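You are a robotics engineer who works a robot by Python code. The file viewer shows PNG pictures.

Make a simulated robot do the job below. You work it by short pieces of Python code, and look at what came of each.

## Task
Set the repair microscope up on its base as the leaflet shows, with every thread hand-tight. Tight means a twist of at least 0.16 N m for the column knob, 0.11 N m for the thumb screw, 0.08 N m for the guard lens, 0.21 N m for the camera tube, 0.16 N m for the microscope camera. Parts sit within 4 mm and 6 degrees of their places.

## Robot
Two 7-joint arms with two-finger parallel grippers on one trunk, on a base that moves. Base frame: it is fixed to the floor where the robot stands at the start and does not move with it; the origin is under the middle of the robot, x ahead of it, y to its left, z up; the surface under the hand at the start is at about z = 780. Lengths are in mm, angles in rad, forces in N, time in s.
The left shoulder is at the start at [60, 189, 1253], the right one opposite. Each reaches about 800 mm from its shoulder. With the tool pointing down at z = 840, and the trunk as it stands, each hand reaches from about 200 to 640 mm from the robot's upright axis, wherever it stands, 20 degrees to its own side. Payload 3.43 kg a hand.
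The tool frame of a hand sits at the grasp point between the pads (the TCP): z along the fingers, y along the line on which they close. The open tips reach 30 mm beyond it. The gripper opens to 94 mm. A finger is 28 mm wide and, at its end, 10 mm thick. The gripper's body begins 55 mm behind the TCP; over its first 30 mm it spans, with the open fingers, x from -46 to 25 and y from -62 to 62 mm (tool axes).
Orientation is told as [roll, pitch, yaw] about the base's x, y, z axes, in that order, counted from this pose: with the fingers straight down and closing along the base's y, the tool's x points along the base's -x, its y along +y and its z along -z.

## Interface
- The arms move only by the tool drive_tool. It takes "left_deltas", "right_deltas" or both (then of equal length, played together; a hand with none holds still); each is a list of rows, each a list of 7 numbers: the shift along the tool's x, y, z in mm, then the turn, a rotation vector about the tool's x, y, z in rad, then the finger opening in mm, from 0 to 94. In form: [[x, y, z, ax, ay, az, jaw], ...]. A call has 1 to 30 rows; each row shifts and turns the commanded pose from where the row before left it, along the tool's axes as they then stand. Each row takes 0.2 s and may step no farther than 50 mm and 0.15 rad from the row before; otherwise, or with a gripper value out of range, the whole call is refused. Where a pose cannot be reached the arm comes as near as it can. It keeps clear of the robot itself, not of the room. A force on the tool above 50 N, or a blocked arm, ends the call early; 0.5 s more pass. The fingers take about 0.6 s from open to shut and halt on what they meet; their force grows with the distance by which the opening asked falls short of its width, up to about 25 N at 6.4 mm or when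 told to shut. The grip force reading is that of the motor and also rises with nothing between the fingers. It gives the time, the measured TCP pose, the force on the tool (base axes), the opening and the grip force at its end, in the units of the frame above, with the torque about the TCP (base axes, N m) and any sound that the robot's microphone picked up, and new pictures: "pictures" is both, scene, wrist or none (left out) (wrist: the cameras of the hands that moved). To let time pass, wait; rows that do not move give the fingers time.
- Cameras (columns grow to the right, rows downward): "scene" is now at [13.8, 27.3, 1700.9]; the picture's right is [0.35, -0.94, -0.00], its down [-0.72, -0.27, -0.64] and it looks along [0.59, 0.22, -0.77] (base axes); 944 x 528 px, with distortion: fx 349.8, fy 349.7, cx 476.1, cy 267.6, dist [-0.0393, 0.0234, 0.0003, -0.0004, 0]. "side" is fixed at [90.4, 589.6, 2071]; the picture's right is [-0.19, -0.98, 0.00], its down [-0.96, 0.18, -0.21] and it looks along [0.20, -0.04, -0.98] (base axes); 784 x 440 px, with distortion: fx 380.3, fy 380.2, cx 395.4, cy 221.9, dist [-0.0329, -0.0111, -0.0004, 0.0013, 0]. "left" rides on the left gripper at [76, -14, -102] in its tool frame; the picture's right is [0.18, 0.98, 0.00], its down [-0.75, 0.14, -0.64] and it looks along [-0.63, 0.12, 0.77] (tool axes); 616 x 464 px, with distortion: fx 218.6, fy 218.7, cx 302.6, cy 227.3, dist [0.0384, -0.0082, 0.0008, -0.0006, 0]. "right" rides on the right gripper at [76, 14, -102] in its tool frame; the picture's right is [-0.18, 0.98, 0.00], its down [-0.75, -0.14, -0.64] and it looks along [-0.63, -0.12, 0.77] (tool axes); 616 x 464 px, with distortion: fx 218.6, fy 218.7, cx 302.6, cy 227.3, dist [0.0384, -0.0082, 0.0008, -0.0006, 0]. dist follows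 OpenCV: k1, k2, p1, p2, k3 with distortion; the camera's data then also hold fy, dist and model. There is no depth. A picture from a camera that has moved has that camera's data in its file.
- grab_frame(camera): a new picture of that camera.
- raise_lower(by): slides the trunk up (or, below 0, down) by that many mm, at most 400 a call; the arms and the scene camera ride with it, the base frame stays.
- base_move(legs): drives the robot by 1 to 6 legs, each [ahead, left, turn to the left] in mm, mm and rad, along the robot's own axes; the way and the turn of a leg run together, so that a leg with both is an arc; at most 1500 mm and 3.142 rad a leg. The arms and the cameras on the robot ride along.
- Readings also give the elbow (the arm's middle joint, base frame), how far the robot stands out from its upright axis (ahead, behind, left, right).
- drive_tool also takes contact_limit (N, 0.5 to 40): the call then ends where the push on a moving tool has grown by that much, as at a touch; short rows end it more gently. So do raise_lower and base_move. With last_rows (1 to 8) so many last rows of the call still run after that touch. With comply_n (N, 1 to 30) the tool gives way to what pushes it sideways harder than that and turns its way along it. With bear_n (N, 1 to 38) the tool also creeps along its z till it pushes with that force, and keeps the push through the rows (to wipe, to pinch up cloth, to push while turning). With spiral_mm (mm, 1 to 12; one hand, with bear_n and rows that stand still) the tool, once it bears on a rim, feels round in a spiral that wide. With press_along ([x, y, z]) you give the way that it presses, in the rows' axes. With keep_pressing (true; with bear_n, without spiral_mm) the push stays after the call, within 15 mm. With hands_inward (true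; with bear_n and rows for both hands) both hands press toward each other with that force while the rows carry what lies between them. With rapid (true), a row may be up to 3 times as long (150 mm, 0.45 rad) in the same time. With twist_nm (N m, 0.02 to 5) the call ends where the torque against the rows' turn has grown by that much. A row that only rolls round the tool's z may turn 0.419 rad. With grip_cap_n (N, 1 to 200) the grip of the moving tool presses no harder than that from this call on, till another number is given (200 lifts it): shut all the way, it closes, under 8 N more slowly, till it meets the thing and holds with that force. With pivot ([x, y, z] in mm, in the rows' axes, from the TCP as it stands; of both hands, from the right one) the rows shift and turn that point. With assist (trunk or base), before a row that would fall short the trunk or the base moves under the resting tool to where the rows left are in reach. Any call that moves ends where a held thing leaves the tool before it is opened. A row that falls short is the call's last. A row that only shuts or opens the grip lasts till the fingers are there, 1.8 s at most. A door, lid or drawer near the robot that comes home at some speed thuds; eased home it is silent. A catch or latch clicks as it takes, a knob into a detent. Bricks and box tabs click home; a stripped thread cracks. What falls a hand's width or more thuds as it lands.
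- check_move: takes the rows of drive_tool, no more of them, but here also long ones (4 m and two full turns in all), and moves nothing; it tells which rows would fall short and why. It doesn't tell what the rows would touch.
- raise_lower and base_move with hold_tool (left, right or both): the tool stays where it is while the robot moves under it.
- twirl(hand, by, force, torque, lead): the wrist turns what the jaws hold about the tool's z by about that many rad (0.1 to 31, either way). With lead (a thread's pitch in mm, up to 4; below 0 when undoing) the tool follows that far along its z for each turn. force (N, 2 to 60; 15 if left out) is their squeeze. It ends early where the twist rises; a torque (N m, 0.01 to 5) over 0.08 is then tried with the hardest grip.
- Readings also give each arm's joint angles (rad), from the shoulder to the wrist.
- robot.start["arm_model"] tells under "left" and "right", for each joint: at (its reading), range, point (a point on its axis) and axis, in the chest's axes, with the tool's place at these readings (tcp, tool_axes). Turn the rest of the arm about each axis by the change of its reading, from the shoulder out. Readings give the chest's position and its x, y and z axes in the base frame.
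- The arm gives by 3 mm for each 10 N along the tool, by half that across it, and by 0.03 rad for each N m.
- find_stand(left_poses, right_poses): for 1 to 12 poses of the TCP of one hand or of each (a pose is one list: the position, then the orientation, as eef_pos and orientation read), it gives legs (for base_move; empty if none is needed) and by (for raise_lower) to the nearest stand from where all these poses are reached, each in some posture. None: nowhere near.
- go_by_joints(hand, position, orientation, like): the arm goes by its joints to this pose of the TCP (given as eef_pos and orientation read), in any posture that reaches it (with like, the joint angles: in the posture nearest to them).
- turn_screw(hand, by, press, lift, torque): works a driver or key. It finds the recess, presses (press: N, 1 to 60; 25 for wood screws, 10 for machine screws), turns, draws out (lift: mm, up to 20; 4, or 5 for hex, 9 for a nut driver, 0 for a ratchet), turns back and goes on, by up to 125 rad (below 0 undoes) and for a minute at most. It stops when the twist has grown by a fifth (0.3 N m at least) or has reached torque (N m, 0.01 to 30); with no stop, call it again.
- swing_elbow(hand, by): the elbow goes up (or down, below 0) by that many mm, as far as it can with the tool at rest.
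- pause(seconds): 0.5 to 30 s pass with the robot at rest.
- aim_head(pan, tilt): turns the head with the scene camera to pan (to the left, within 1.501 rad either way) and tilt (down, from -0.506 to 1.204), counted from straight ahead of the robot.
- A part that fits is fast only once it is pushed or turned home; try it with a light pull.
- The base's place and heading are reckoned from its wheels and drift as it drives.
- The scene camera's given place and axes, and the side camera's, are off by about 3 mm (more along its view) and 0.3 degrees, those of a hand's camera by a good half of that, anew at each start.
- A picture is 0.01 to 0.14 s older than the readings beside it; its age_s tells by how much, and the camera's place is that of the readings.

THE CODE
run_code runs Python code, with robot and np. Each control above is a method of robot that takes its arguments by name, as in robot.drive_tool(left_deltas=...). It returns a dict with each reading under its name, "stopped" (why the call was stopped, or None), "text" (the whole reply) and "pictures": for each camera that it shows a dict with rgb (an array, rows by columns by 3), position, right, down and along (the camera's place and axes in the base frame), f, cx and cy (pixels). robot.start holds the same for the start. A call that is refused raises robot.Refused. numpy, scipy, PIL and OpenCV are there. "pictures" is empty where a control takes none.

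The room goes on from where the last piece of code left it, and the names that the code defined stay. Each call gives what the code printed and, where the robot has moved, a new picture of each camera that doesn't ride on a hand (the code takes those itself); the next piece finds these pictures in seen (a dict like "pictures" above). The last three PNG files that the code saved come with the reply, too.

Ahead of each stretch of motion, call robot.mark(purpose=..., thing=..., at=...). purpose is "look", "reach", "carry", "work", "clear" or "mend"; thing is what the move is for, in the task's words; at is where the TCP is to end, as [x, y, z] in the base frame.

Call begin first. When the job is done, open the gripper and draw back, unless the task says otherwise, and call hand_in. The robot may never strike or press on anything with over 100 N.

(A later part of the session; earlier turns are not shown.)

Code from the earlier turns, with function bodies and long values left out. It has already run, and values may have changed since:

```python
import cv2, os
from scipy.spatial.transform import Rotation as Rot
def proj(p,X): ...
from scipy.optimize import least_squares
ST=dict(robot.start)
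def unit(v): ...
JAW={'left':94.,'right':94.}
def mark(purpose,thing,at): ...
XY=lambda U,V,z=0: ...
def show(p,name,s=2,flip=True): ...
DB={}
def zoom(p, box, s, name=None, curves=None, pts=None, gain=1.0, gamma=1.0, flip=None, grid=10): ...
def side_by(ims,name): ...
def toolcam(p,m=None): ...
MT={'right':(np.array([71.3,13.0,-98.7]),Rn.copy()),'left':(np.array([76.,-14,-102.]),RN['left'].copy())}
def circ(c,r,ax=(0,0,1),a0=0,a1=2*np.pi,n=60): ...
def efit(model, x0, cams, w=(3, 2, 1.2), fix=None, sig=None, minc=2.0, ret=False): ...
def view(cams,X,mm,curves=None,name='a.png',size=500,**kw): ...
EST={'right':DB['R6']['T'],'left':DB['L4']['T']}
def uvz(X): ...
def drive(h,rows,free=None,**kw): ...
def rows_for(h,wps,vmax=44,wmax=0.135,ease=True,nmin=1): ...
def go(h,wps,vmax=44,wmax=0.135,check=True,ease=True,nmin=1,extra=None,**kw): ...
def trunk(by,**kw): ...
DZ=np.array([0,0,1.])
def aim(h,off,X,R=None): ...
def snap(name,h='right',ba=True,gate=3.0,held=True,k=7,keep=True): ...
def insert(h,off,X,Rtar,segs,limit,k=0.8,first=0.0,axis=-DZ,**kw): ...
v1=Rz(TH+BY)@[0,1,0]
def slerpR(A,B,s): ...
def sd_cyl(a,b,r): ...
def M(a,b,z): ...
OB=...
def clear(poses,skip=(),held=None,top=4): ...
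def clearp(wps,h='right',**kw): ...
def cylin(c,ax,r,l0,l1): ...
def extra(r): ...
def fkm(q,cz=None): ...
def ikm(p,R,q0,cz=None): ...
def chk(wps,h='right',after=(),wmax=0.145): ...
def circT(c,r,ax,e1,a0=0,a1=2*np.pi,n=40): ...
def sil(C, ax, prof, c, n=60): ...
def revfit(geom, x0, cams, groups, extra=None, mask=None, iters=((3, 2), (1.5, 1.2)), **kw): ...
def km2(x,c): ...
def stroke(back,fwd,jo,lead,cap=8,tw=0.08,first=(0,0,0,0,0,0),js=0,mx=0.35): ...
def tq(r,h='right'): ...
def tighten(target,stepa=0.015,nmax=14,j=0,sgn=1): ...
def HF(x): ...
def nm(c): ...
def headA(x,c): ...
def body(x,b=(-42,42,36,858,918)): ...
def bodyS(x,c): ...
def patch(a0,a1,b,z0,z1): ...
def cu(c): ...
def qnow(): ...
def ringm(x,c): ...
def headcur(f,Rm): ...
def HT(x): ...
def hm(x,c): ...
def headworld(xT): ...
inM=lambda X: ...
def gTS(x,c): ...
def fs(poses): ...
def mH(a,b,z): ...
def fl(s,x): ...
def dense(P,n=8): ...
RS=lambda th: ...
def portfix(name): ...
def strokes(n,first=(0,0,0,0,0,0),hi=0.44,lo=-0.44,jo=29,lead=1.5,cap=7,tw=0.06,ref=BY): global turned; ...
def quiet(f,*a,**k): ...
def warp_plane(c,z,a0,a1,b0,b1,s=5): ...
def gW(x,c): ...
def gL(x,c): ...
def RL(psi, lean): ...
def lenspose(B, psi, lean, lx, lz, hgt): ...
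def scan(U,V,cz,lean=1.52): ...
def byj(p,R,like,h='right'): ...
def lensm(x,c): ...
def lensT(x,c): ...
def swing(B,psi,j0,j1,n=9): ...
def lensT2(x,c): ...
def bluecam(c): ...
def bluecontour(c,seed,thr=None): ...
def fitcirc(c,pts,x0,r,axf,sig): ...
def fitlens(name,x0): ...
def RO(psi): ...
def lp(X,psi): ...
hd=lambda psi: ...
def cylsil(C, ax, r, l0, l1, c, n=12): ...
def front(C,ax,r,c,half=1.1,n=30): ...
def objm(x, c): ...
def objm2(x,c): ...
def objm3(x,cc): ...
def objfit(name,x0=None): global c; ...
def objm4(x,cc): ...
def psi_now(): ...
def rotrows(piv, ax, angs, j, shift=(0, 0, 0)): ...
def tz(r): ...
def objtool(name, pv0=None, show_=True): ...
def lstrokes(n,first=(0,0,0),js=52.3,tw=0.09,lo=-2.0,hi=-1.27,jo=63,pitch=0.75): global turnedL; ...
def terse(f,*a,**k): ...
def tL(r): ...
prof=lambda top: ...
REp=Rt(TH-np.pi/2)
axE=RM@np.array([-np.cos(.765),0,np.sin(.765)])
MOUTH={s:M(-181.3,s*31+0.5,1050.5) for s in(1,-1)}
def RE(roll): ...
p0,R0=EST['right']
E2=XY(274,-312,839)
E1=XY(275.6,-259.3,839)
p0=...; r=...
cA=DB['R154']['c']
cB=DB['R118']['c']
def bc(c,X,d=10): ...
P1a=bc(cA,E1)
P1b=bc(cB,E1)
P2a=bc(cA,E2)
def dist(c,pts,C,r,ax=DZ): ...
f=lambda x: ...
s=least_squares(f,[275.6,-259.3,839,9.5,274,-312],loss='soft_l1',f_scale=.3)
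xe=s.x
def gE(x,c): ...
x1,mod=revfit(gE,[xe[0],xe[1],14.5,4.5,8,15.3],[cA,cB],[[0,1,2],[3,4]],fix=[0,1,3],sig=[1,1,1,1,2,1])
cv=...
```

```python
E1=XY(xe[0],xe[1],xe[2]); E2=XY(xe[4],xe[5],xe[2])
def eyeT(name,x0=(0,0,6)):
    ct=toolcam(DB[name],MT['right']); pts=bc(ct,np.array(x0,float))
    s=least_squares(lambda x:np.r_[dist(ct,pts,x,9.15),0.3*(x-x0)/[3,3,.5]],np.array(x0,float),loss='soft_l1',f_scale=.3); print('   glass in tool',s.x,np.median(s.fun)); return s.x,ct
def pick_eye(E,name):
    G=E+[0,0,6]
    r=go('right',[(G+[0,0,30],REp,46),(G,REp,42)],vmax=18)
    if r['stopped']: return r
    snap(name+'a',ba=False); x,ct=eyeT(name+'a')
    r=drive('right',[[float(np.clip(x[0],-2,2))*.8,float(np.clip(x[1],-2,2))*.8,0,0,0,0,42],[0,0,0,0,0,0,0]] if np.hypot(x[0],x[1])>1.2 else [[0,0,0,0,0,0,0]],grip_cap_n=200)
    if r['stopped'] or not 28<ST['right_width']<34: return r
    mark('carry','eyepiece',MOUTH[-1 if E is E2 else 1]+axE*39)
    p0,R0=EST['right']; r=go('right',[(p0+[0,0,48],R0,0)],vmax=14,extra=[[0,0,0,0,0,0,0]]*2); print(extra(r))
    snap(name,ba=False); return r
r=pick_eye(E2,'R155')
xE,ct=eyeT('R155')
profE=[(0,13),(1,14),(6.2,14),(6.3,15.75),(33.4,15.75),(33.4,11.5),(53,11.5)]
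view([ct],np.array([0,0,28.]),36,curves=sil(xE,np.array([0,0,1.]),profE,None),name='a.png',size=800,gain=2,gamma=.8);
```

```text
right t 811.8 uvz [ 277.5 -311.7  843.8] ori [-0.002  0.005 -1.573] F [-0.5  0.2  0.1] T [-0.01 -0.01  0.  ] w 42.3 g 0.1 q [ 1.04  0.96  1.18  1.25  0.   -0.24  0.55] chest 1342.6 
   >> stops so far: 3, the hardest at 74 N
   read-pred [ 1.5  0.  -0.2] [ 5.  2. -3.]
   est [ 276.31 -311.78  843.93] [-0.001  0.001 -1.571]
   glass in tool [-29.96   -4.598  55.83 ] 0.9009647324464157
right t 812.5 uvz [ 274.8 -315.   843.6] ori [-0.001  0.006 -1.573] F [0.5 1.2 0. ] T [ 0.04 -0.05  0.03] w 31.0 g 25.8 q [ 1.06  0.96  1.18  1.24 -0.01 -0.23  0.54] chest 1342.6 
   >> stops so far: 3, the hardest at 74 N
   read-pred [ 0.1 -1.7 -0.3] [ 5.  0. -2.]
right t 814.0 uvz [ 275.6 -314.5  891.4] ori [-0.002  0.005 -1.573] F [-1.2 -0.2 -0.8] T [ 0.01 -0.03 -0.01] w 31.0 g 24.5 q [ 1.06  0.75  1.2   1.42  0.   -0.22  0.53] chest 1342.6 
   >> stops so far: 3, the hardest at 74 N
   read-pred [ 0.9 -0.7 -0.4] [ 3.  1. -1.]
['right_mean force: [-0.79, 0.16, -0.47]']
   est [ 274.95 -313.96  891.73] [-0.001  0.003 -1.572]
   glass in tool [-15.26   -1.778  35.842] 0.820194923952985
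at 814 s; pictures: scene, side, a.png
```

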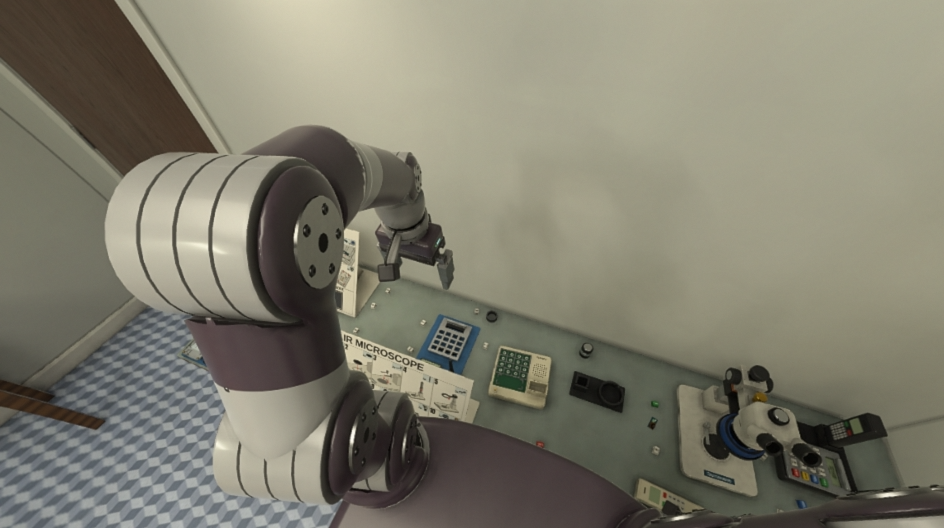

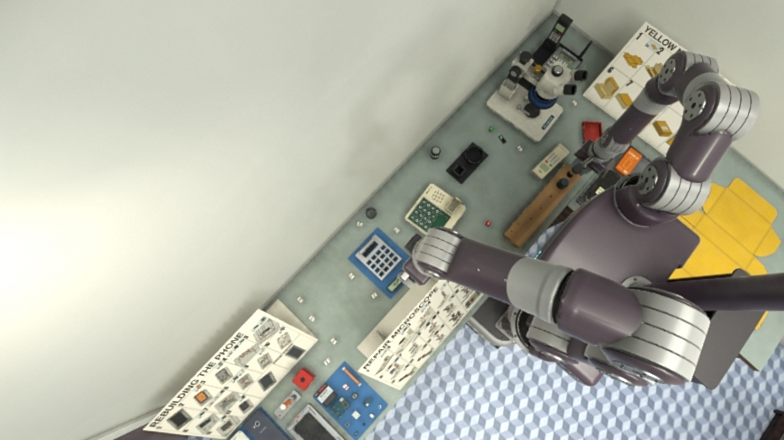

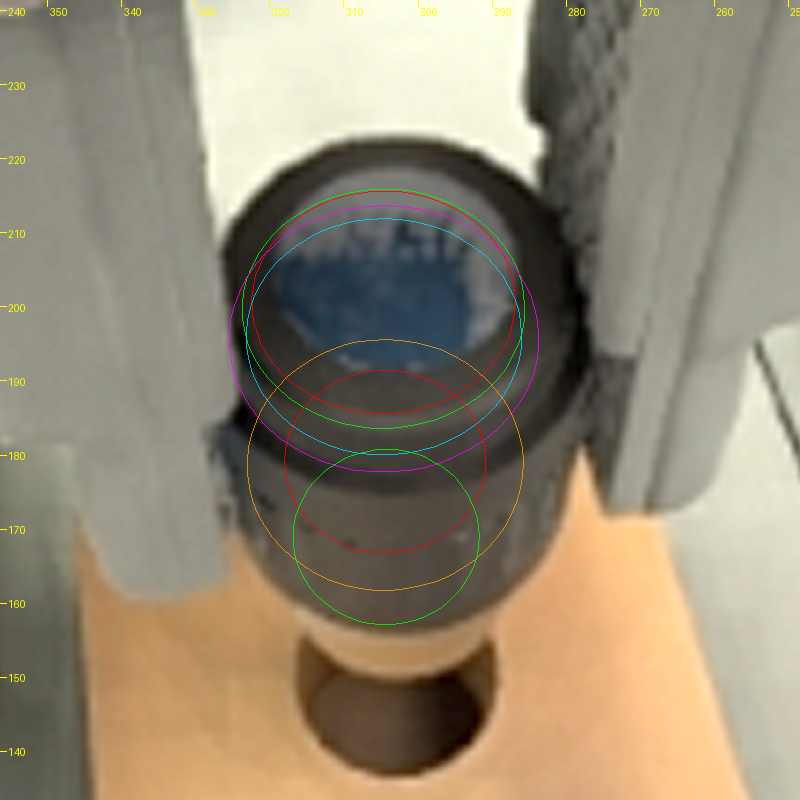

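```python
def eyem(x,c):
    ax=unit([x[3],x[4],1]); C=np.array(x[:3]); e=np.array([1.,0,0])
    return [circT(C,9.2,ax,e,n=40),circT(C+ax*1,14,ax,e,np.pi-1.0,np.pi+1.0,20),circT(C+ax*6.3,15.7,ax,e,-.9,.9,20),circT(C+ax*33.4,15.7,ax,e,-.9,.9,20),circT(C+ax*x[5],x[6],ax,e,-.7,.7,14)]
x0=np.array([2.5,0,6,0,0,55,11.6])
a=view([ct],np.array([0,0,28.]),36,curves=eyem(x0,ct),name='a.png',size=700,gain=2,gamma=.8)
xE=efit(eyem,x0,[ct],w=(3,2,1.2),sig=[3,3,.5,.02,.005,5,.1])
b=view([ct],np.array([0,0,28.]),36,curves=eyem(xE,ct),name='a.png',size=700,gain=2,gamma=.8); side_by(a+b,'a.png')
```

```text
fit [ 2.621  0.386  4.654 -0.016 -0.01  55.316 11.604] n 120 med 0.13
at 814 s; pictures: a.png
```

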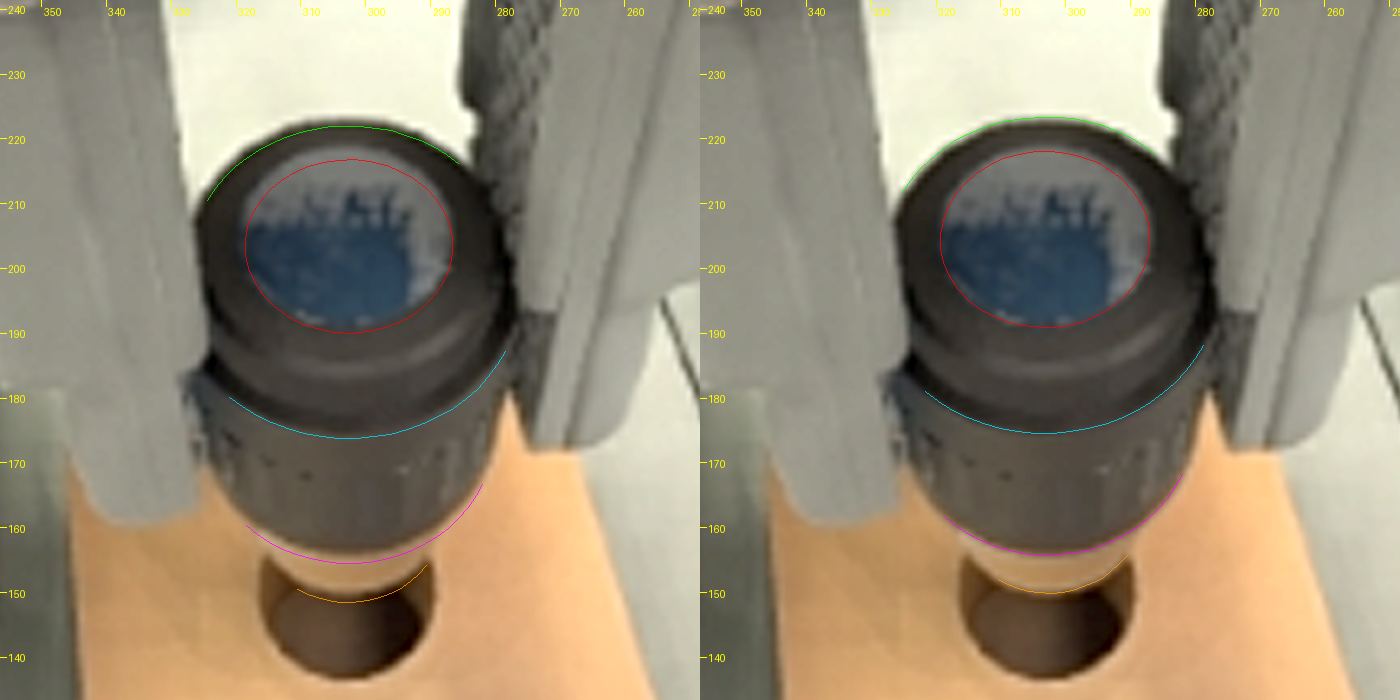

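```python
OB.pop('eye2')
def eyeoff(xE):
    ax=unit([xE[3],xE[4],1]); return np.array(xE[:3])+ax*55.3,ax
def Ralign(R,axT,d):
    a=R@axT; return Rot.from_rotvec(np.cross(a,d)).as_matrix()@R
offE,axTE=eyeoff(xE); heldE=np.r_[cylin(np.array(xE[:3]),axTE,16,0,33),cylin(np.array(xE[:3]),axTE,11.6,33,55)]
RI=Ralign(RE(np.pi/2),axTE,-axE)
pI,_=aim('right',offE,MOUTH[-1]+axE*14,RI)
p0,R0=EST['right']
wps=[(XY(305,-365,1010),slerpR(R0,RI,0.45),0),(pI+axE*35,RI,0),(pI,RI,0)]
JAW['right']=31; clearp([(w[0],w[1],31) for w in wps],held=heldE); JAW['right']=0
if chk(wps,after=[(pI-axE*38,RI)]):
    r=go('right',wps)
    c=snap('R156',gate=5,k=9); show(DB['R156'],'a.png',2.5)
    cv=[circT(MOUTH[s],15.9,axE,DZ) for s in(1,-1)]+[circ(M(-108.2,0.86,1047.8),12.44)]
    view([c],MOUTH[-1]+v1*25,70,curves=cv,name='b.png',size=900,gain=1.8,gamma=.8)
```

```text
clear: [(('held', 'tubeR'), 14.5, 8), (('held', 'eye1'), 35.6, 0), (('held', 'tubeL'), 36.0, 8), (('fingers', 'tubeR'), 40.4, 8)]
  rows 9 k 1 every row is in reach
right t 816.3 uvz [ 408.9 -459.3 1100.1] ori [ 0.816  0.009 -1.49 ] F [-0.6  1.4 -0.6] T [ 0.    0.02 -0.03] w 31.0 g 24.8 q [ 1.32  0.79  0.27  1.89 -1.57 -0.8   1.84] chest 1342.9 
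   >> stops so far: 3, the hardest at 74 N
   read-pred [-0.9 -1.9 -1.3] [-2.  0. -3.]
R156 {'R136': 4, 'R45': 1, 'R35': 1, 'R63': 3, 'R51': 0, 'R100': 4, 'R39': 4, 'R52': 1, 'R48': 6}
BA 59 pics 3497 pts med px 0.17 mount [ 71.981  12.986 -98.972] [ 0.412 -2.521 -2.585] drift {6: array([7.437, 3.534, 9.681])}
   R156 inl 9 true-read [-0.3 -0.2 -0.3  1.5 -0.4  0.1]
   est [ 408.47 -459.35 1100.43] [ 0.815  0.007 -1.493]
at 816 s; pictures: scene, side, a.png, b.png
```

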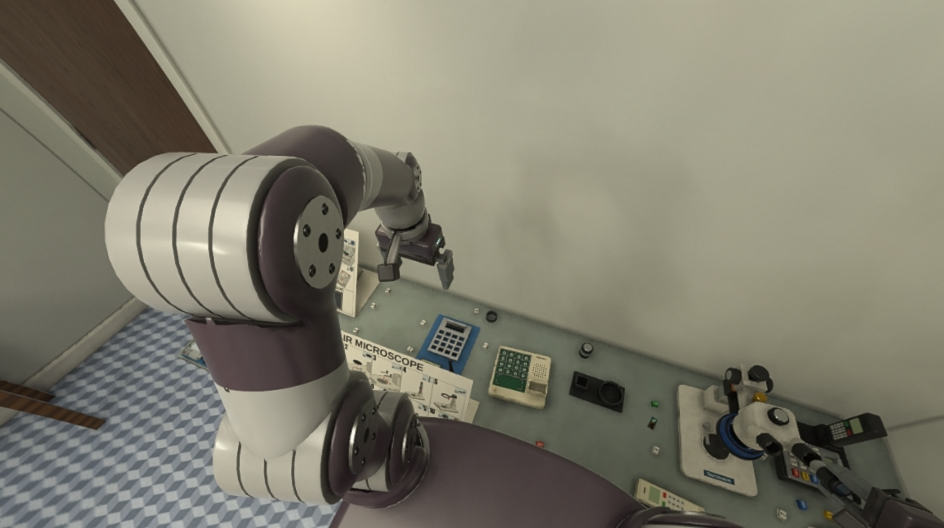

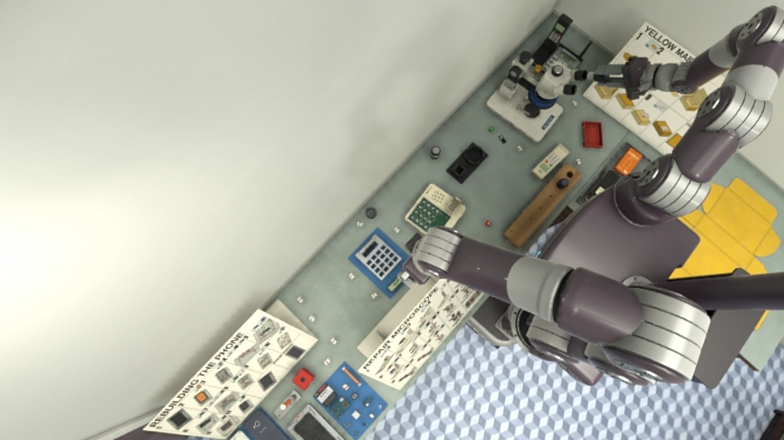

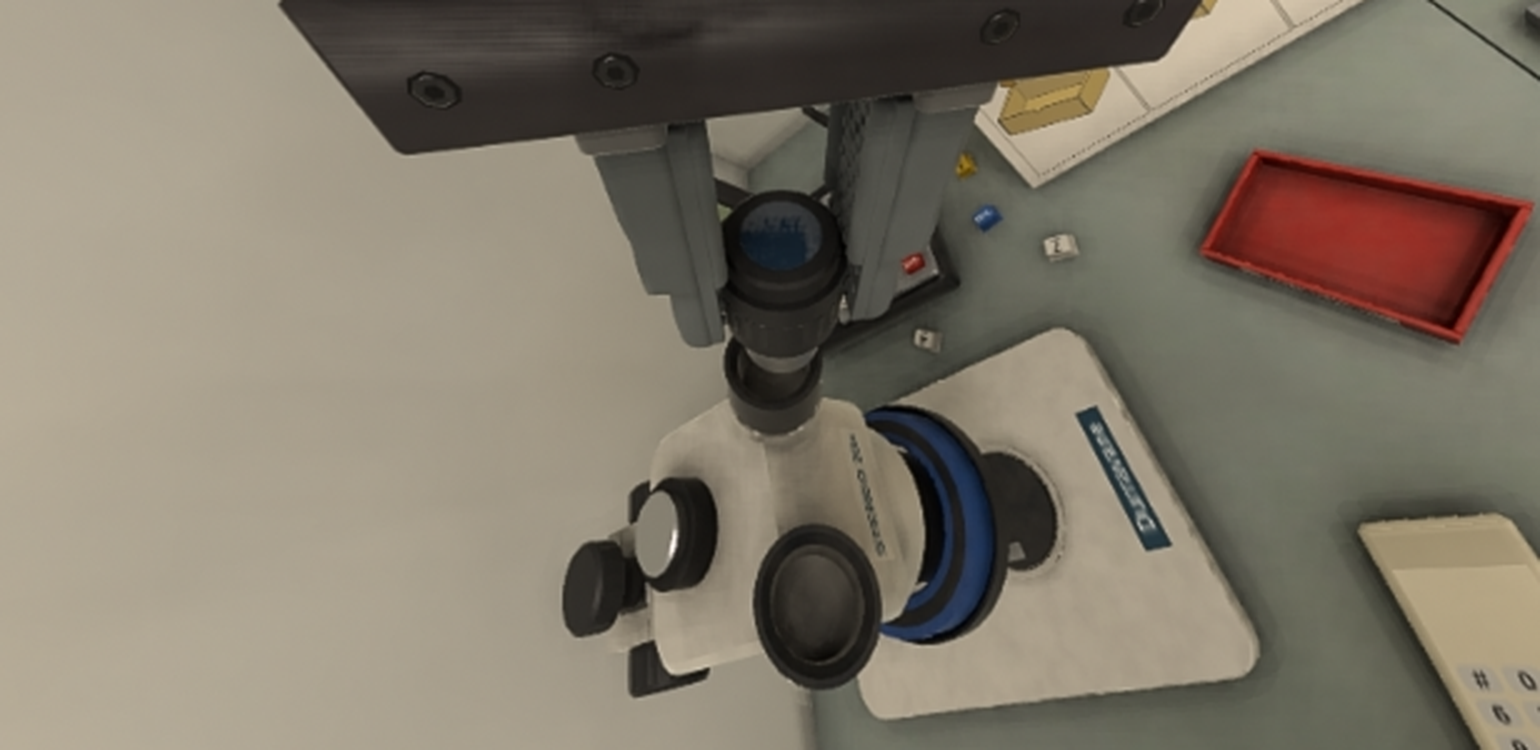

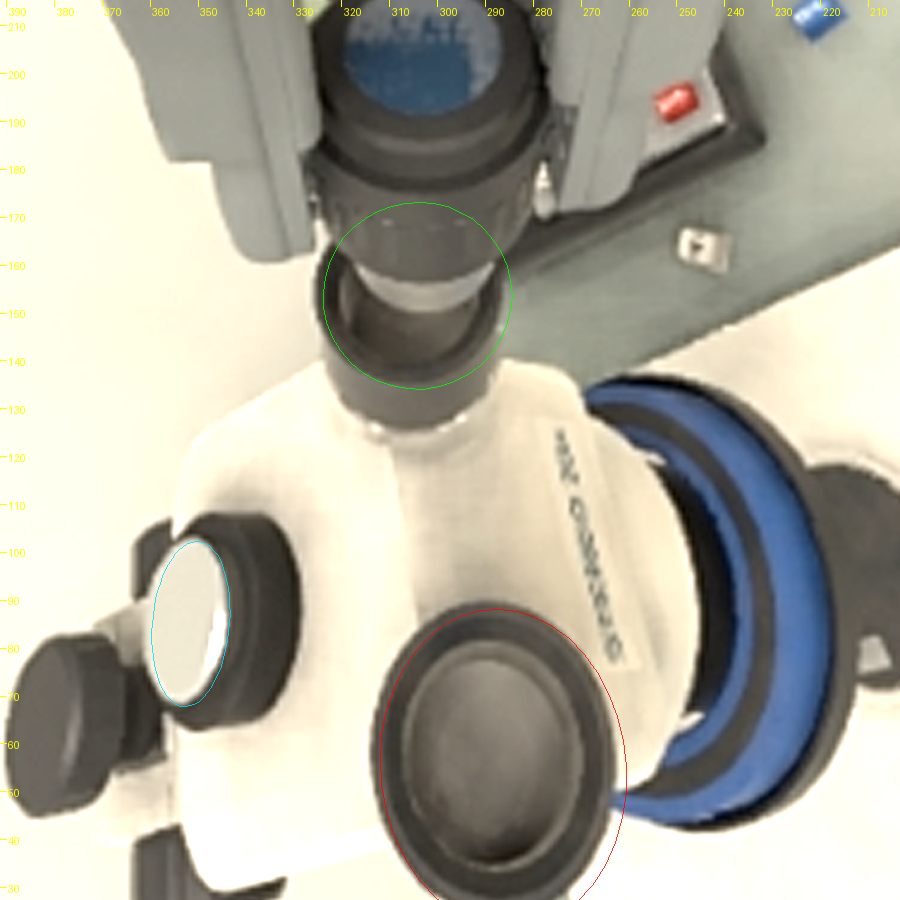

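```python
import inspect
p=DB['R156']; c=p['c']
print(uvz(MOUTH[1]),uvz(MOUTH[-1]),uvz(axE), offE, axTE)
print(proj(c,np.array([MOUTH[1],MOUTH[-1]])))
t,R=EST['right']; tip=t+R@offE; print('tip',uvz(tip),inM(tip))
uv=proj(c,np.array([MOUTH[1],MOUTH[-1]])); m=uv.mean(0)
box=(m[0]-70,m[1]-65,m[0]+70,m[1]+65)
cur=[circT(MOUTH[s],15.9,axE,DZ) for s in (1,-1)]+[circT(tip,11.6,R@axTE,DZ)]
a=zoom(c,box,7,'a.png',gamma=0.7); b=zoom(c,box,7,'b.png',curves=cur,gamma=0.7)
```

```text
[ 458.604 -389.074 1050.5  ] [ 463.064 -450.913 1050.5  ] [-0.72  -0.052  0.693] [ 1.749 -0.19  59.944] [-0.016 -0.01   1.   ]
[[286.377  57.419]
 [304.174 154.766]]
tip [ 451.654 -453.937 1059.178] [-192.898  -32.695 1059.178]
at 816 s; pictures: a.png, b.png
```

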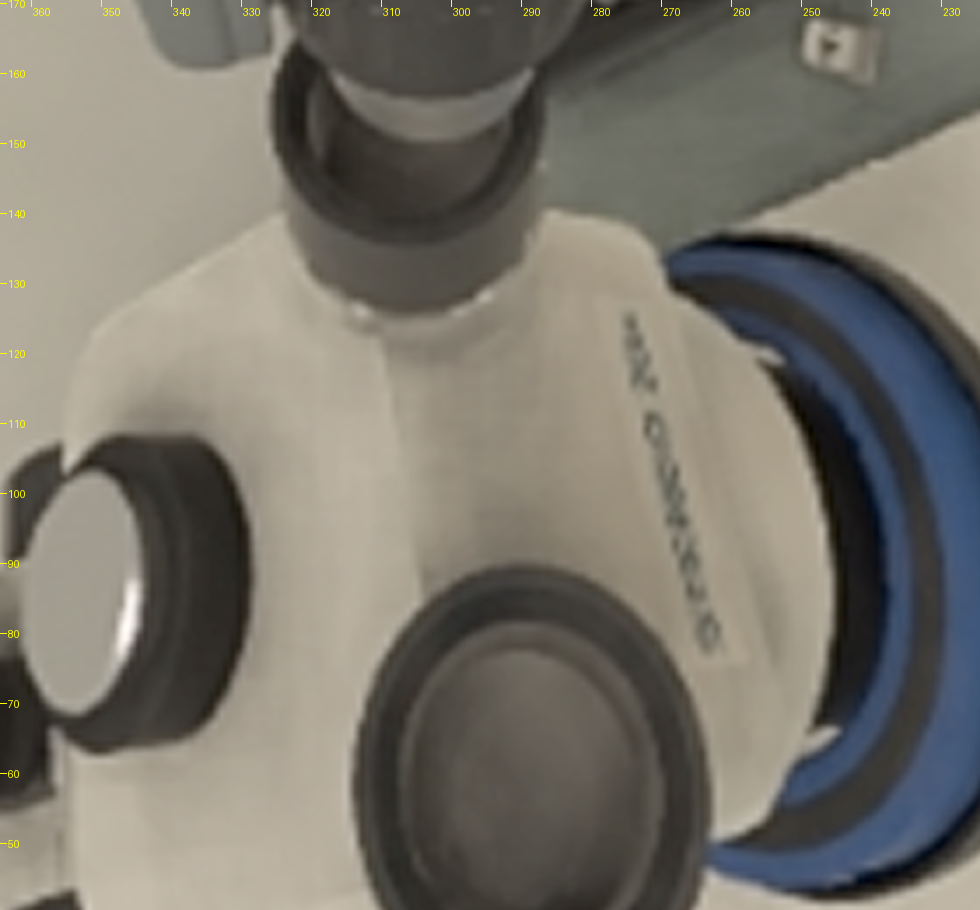

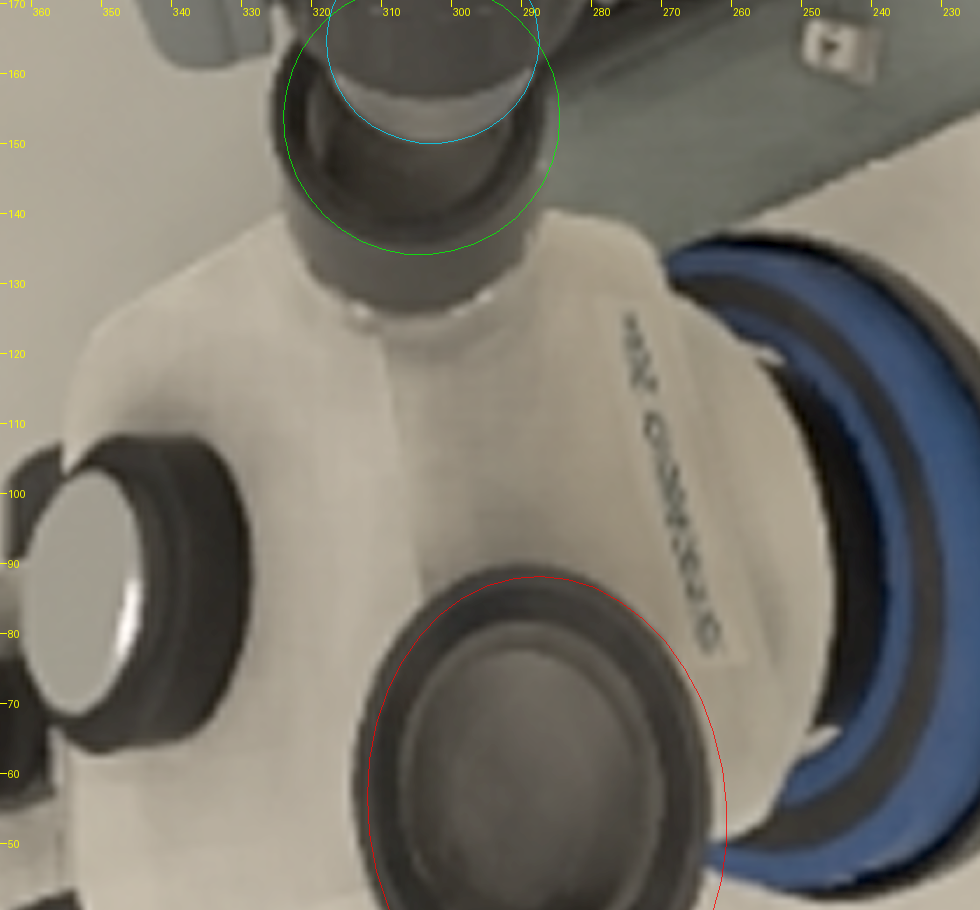

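```python
e2=np.cross(axE,unit(DZ-axE*np.dot(DZ,axE))); print('e2',uvz(e2))
up_=unit(DZ-axE*np.dot(DZ,axE))
def mouthm(x,c):
    d=x[0]*up_+x[1]*v1+x[2]*axE
    L=MOUTH[1]+d+x[3]*v1; Rr=MOUTH[-1]+d-x[3]*v1+x[5]*up_
    sg=np.sign(np.dot(e2,v1))
    a0,a1=(-0.1,np.pi+0.1) if sg>0 else (-np.pi-0.1,0.1)
    return [circT(L,x[4],axE,DZ,n=70),circT(Rr,x[4],axE,DZ,a0,a1,n=40)]
for fix in ([3,4,5],[3,5],[4,5],[4],[2,5]):
    xm=efit(mouthm,[1.3,-.7,0,0,15.9,0],[c],w=(2,1.2,1.0),fix=fix)
xm=efit(mouthm,[1.3,-.7,0,0,15.9,0],[c],w=(2,1.2,1.0),fix=[3,5])
b=zoom(c,(240,20,350,185),6,'b.png',curves=mouthm(xm,c),gamma=0.7)
```

```text
e2 [-0.072  0.997  0.   ]
   fit [ 1.176 -1.117  0.644  0.    15.9    0.   ] n 108 med 0.11
   fit [ 1.168 -1.148  0.37   0.    15.951  0.   ] n 108 med 0.11
   fit [ 1.197 -1.03   0.926 -0.099 15.9    0.   ] n 108 med 0.11
   fit [ 1.144 -1.029  0.903 -0.098 15.9    0.351] n 108 med 0.08
   fit [ 1.149 -1.226  0.     0.066 15.985  0.   ] n 108 med 0.11
   fit [ 1.168 -1.148  0.37   0.    15.951  0.   ] n 108 med 0.11
at 816 s; pictures: b.png
```

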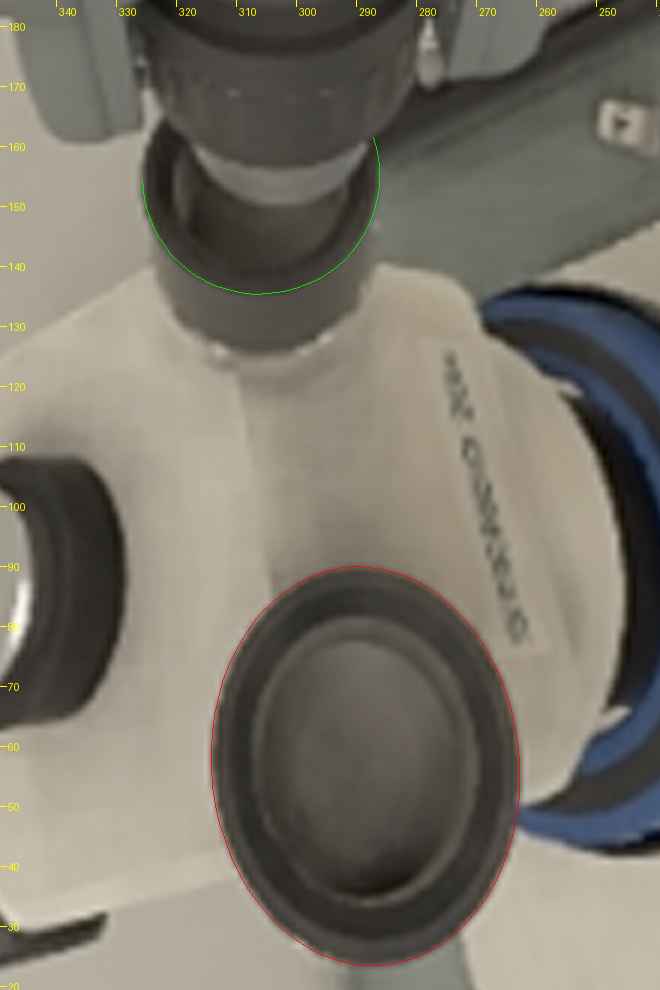

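```python
dM=1.25*up_-1.05*v1+0.6*axE
MT_R=MOUTH[-1]+dM
t,R=EST['right']; print('gap',np.dot(t+R@offE-MT_R,axE))
mark('carry','eyepiece',MT_R-22*axE-RI@offE)
r=insert('right',offE,MT_R,RI,[(4,2.5),(5,4),(2,1.5)],8,k=0.9,first=5,axis=-axE)
t,R=EST['right']; d=t+R@offE-MT_R; print('depth',-np.dot(d,axE),np.dot(d,up_),np.dot(d,v1)); print(r['stopped'])
c=snap('R157',gate=4,k=8,keep=False); show(DB['R157'],'a.png',2.5)
```

```text
gap 13.776511697910422
   corr [2.005 1.292 2.18 ] [0.004 0.001 0.006]
right t 819.0 uvz [ 437.9 -457.4 1078.1] ori [ 0.817  0.012 -1.486] F [-2.6 -0.5 -0.3] T [-0.02  0.17 -0.04] w 31.0 g 25.2 q [ 1.24  0.87  0.28  1.82 -1.49 -0.78  1.83] chest 1342.8 
   >> stops so far: 3, the hardest at 74 N
   read-pred [ 0.3 -0.8  2.1] [ 1. -1.  2.]
depth 23.909500696353412 0.13642837178874315 -0.2851466528378512
None
R157 {'R156': 74, 'R136': 9, 'R35': 4, 'R51': 0, 'R45': 0, 'R52': 0, 'R63': 3, 'R100': 1}
BA 60 pics 3565 pts med px 0.17 mount [ 72.023  12.995 -98.998] [ 0.557 -2.827 -2.698] drift {6: array([7.401, 3.416, 9.36 ])}
   R157 inl 69 true-read [-0.3 -0.4  0.1  2.2 -0.9  1.4]
   est [ 437.13 -456.94 1078.16] [ 0.815  0.012 -1.488]
at 819 s; pictures: scene, side, a.png
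```

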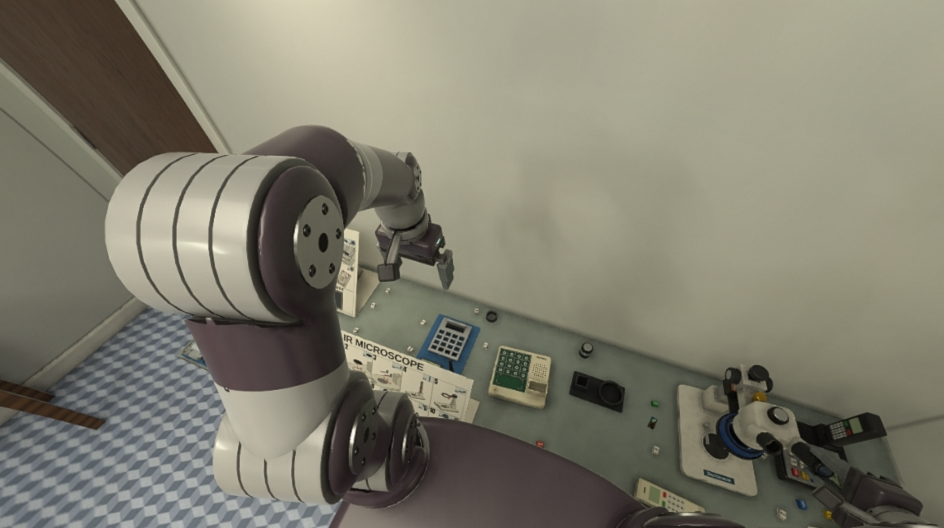

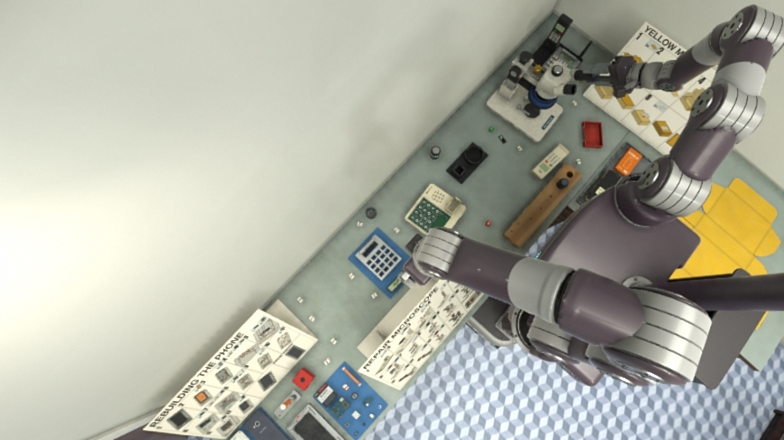

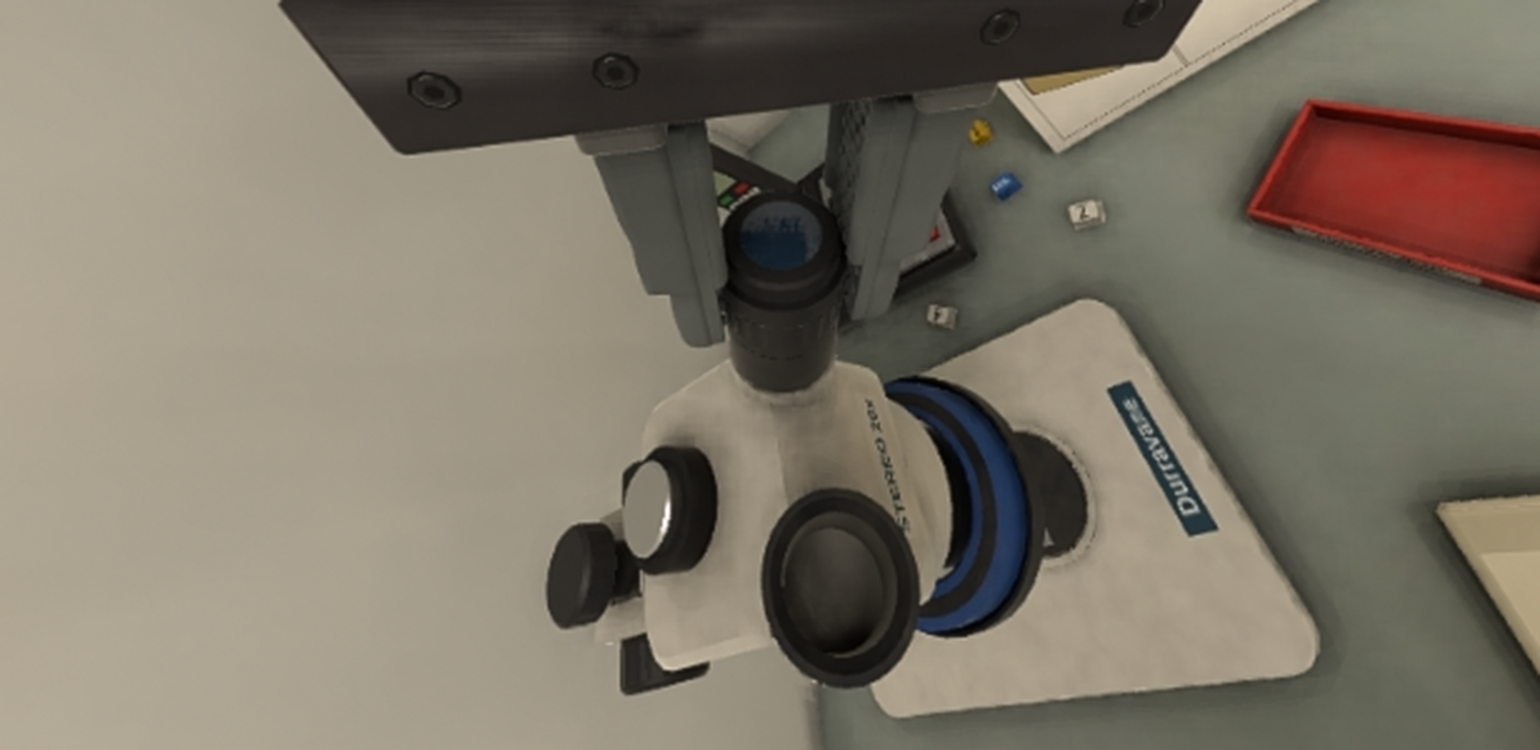

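```python
c=DB['R157']['c']
xm2=efit(lambda x,c:[circT(MOUTH[1]+x[0]*up_+x[1]*v1+x[2]*axE,15.92,axE,DZ,n=70)],[1.15,-1.1,.6],[c],w=(2,1.2,1))
ct=toolcam(DB['R157'],MT['right'])
xE2=efit(lambda x,c:eyem(x,c)[:4],list(xE),[ct],w=(2,1.2,1),fix=[5,6])
print(xE)
t,R=EST['right']; d=t+R@offE-MT_R; print('depth',-np.dot(d,axE))
zoom(c,(270,130,340,230),9,'a.png',gamma=0.6)
zoom(c,(270,130,340,230),9,'b.png',gamma=0.6,curves=[circT(MT_R,15.9,axE,DZ)]+[t+cv@R.T for cv in eyem(xE2,ct)[:4]])
```

```text
fit [ 1.534 -1.903  0.411] n 70 med 0.09
   fit [ 3.257  0.485  2.892  0.    -0.007 55.316 11.604] n 86 med 0.11
[ 2.621  0.386  4.654 -0.016 -0.01  55.316 11.604]
depth 22.381654323406845
at 819 s; pictures: a.png, b.png
```

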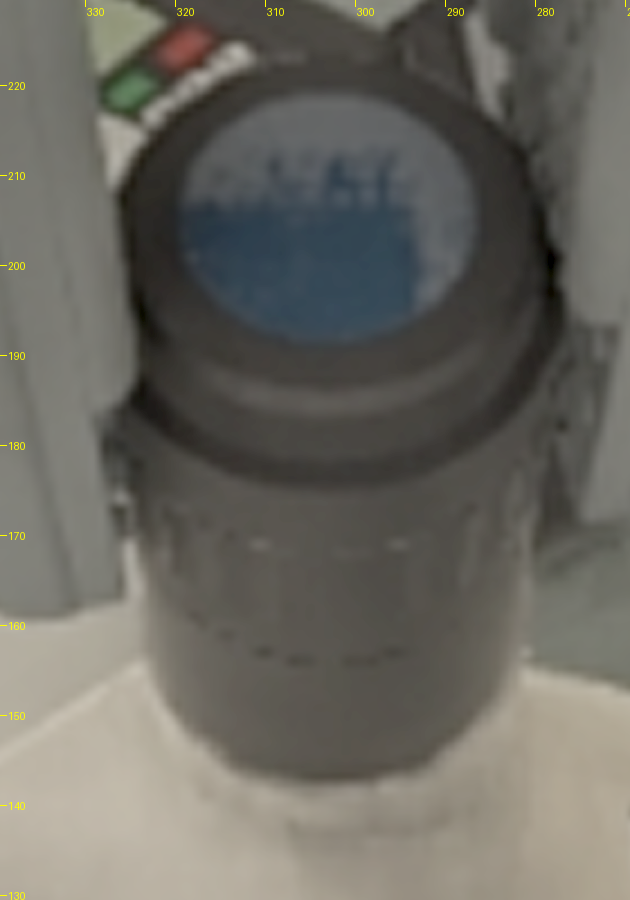

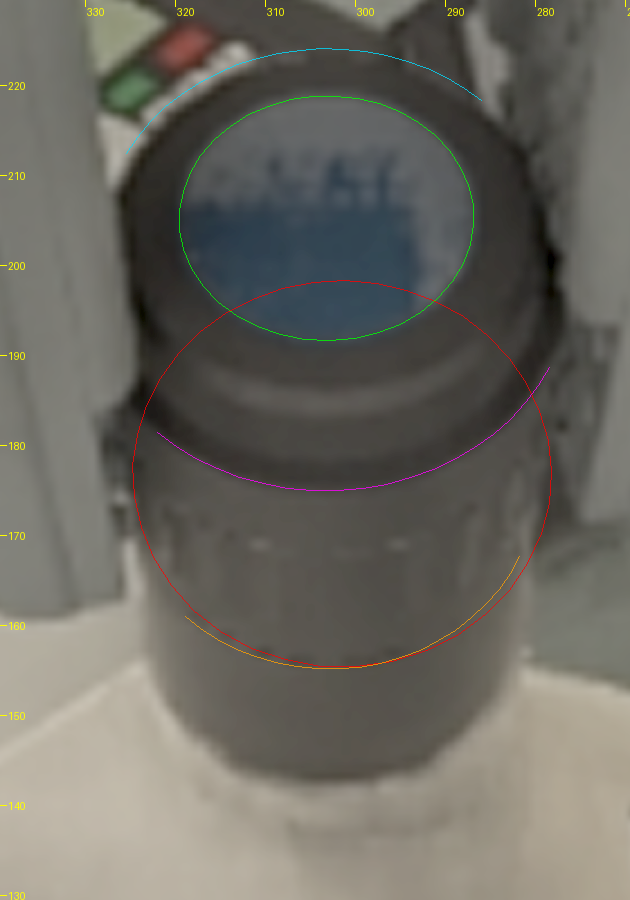

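```python
mark('work','eyepiece',EST['right'][0]-2*axE)
d=EST['right'][1].T@(-axE)
r=drive('right',[[*(d*1.0),0,0,0,0]]*3+[[0]*7]*2,contact_limit=9)
print(r['stopped']); print(r['text'][-600:])
t,R=EST['right']; dd=t+R@offE-MT_R; print('depth',-np.dot(dd,axE))
```

```text
right t 820.1 uvz [ 437.4 -456.4 1078.1] ori [ 0.817  0.01  -1.486] F [-5.2 -1.1  3.8] T [-0.06  0.13 -0.03] w 31.0 g 24.9 q [ 1.24  0.87  0.28  1.82 -1.48 -0.78  1.83] chest 1342.4 
   >> stops so far: 3, the hardest at 74 N
   read-pred [-1.9  0.4  2. ] [-2. -2.  2.]
None
[-4.15, -4.51, 3.88]
right_ft_torque: [-0.13, 0.07, -0.03]
right_width: 31.0
right_gripper_force: 24.9
right_joint angles: [1.239, 0.867, 0.281, 1.815, -1.485, -0.784, 1.827]
right_elbow: [432.9, -161.5, 1479.5]
right joints allow a turn about the tool's z of: [1.222, -5.411]
trunk travel left (down, up): [-916.0, 74.0]
robot x, y, heading: [40.1, 113.7, 0.646]
stands out: [380.0, 264.0, 322.0, 579.0]
chest position: [40.0, 109.4, 1342.4]
chest axes: [[0.7991, 0.6011, 0.0008], [-0.6011, 0.7991, 0.001], [-0.0001, -0.0013, 1.0]]
head pan, tilt: [0.361, 0.881]
stops so far: 3, the hardest at 74 N
depth 24.697778704258578
at 820 s; pictures: scene, side
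```

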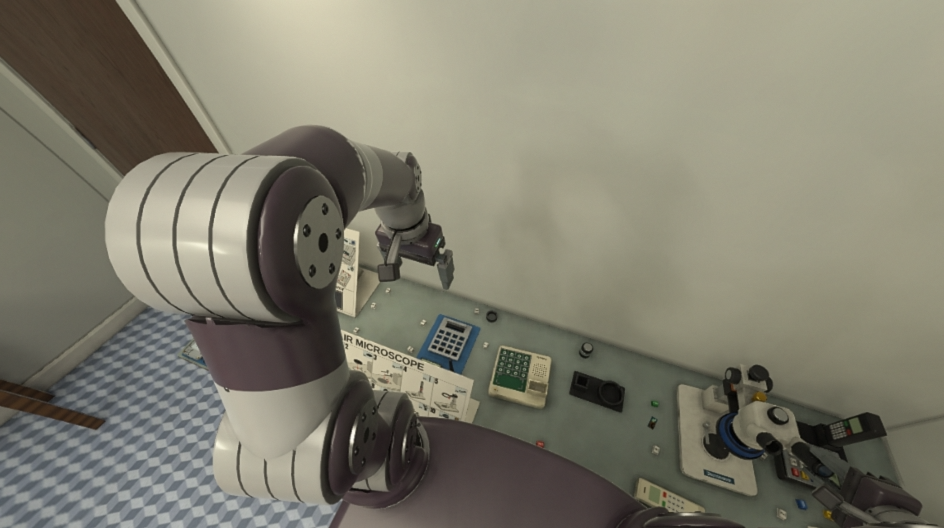

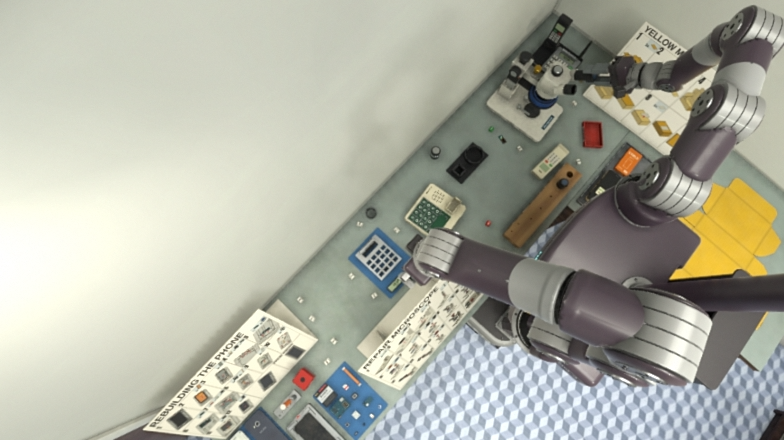

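```python
mark('work','eyepiece',EST['right'][0]+3*axE)
d=EST['right'][1].T@(axE)
r=drive('right',[[*(d*2.0),0,0,0,0]]*3+[[0]*7]*2)
print(r['stopped']); print('axial force',np.dot(r['right_ft_force'],axE))
c=snap('R158',gate=4,k=8,keep=False)
xm2=efit(lambda x,c:[circT(MOUTH[1]+x[0]*up_+x[1]*v1+x[2]*axE,15.92,axE,DZ,n=70)],[1.15,-1.1,.6],[c],w=(2,1.2,1))
zoom(c,(270,130,340,230),9,'a.png',gamma=0.6)
```

```text
right t 821.2 uvz [ 436.2 -457.4 1078.6] ori [ 0.819  0.01  -1.488] F [-0.1 -1.3  0.1] T [-0.01  0.01 -0.01] w 31.0 g 24.7 q [ 1.25  0.87  0.28  1.82 -1.49 -0.79  1.83] chest 1343.0 
   >> stops so far: 3, the hardest at 74 N
   read-pred [ 1.7 -0.4 -2.1] [-1. -4. -0.]
None
Traceback (most recent call last):
  File "code305", line 5, in <module>
    print(r['stopped']); print('axial force',np.dot(r['right_ft_force'],axE))
                                                    ~^^^^^^^^^^^^^^^^^^
KeyError: 'right_ft_force'
at 821 s; pictures: scene, side
```

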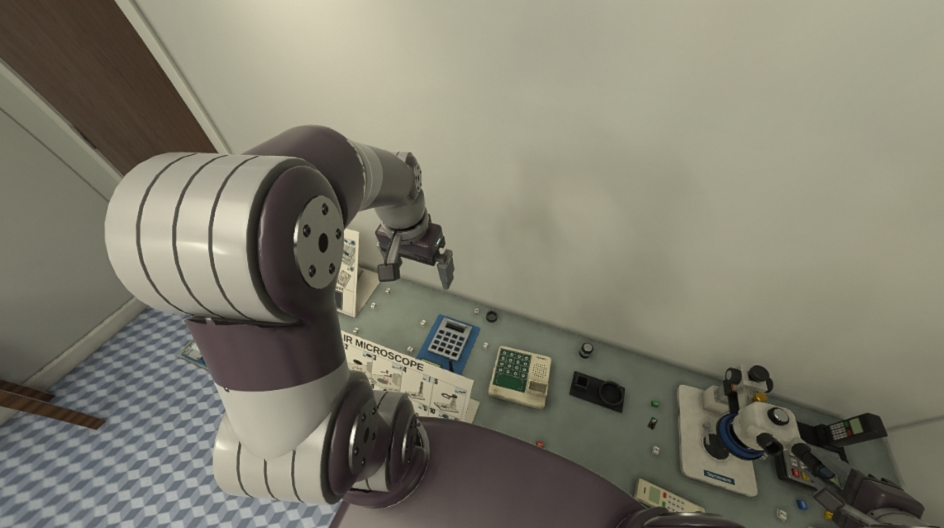

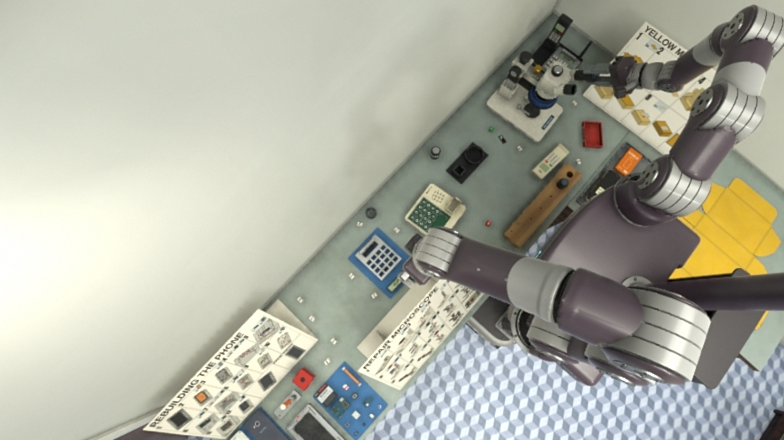

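```python
print([k for k in r.keys()])
def Fof(r,h='right'):
    for k in r:
        if k.startswith(h) and 'ft_' in k and 'torque' not in k: return np.array(r[k])
print(Fof(r))
d=EST['right'][1].T@(axE)
r=drive('right',[[*(d*1.5),0,0,0,0]]*2+[[0]*7]*2)
print(r['stopped']); print('axial force',np.dot(Fof(r),axE))
c=snap('R158',gate=4,k=8,keep=False)
xm2=efit(lambda x,c:[circT(MOUTH[1]+x[0]*up_+x[1]*v1+x[2]*axE,15.92,axE,DZ,n=70)],[1.15,-1.1,.6],[c],w=(2,1.2,1))
zoom(c,(270,130,340,230),9,'a.png',gamma=0.6)
```

```text
['stopped', 'text', 't', 'left_eef_pos', 'left_orientation', 'left_contact_force', 'left_mean force', 'left_ft_torque', 'left_width', 'left_gripper_force', 'left_joint angles', 'left_elbow', 'right_eef_pos', 'right_orientation', 'right_contact_force', 'right_mean force', 'right_ft_torque', 'right_width', 'right_gripper_force', 'right_joint angles', 'right_elbow', "right joints allow a turn about the tool's z of", 'trunk travel left (down, up)', 'robot x, y, heading', 'stands out', 'chest position', 'chest axes', 'head pan, tilt', 'stops so far', 'pictures']
None
right t 822.7 uvz [ 434.6 -456.1 1081.1] ori [ 0.817  0.009 -1.487] F [-1.6 -0.2 -1.5] T [-0.06  0.06 -0.06] w 31.0 g 25.0 q [ 1.25  0.86  0.28  1.83 -1.5  -0.79  1.83] chest 1343.0 
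   >> stops so far: 3, the hardest at 74 N
   read-pred [ 1.9  1.1 -1.2] [-2. -1.  1.]
None
Traceback (most recent call last):
  File "code306", line 9, in <module>
    print(r['stopped']); print('axial force',np.dot(Fof(r),axE))
                                             ~~~~~~^^^^^^^^^^^^
TypeError: unsupported operand type(s) for *: 'NoneType' and 'float'
at 823 s; pictures: scene, side
```

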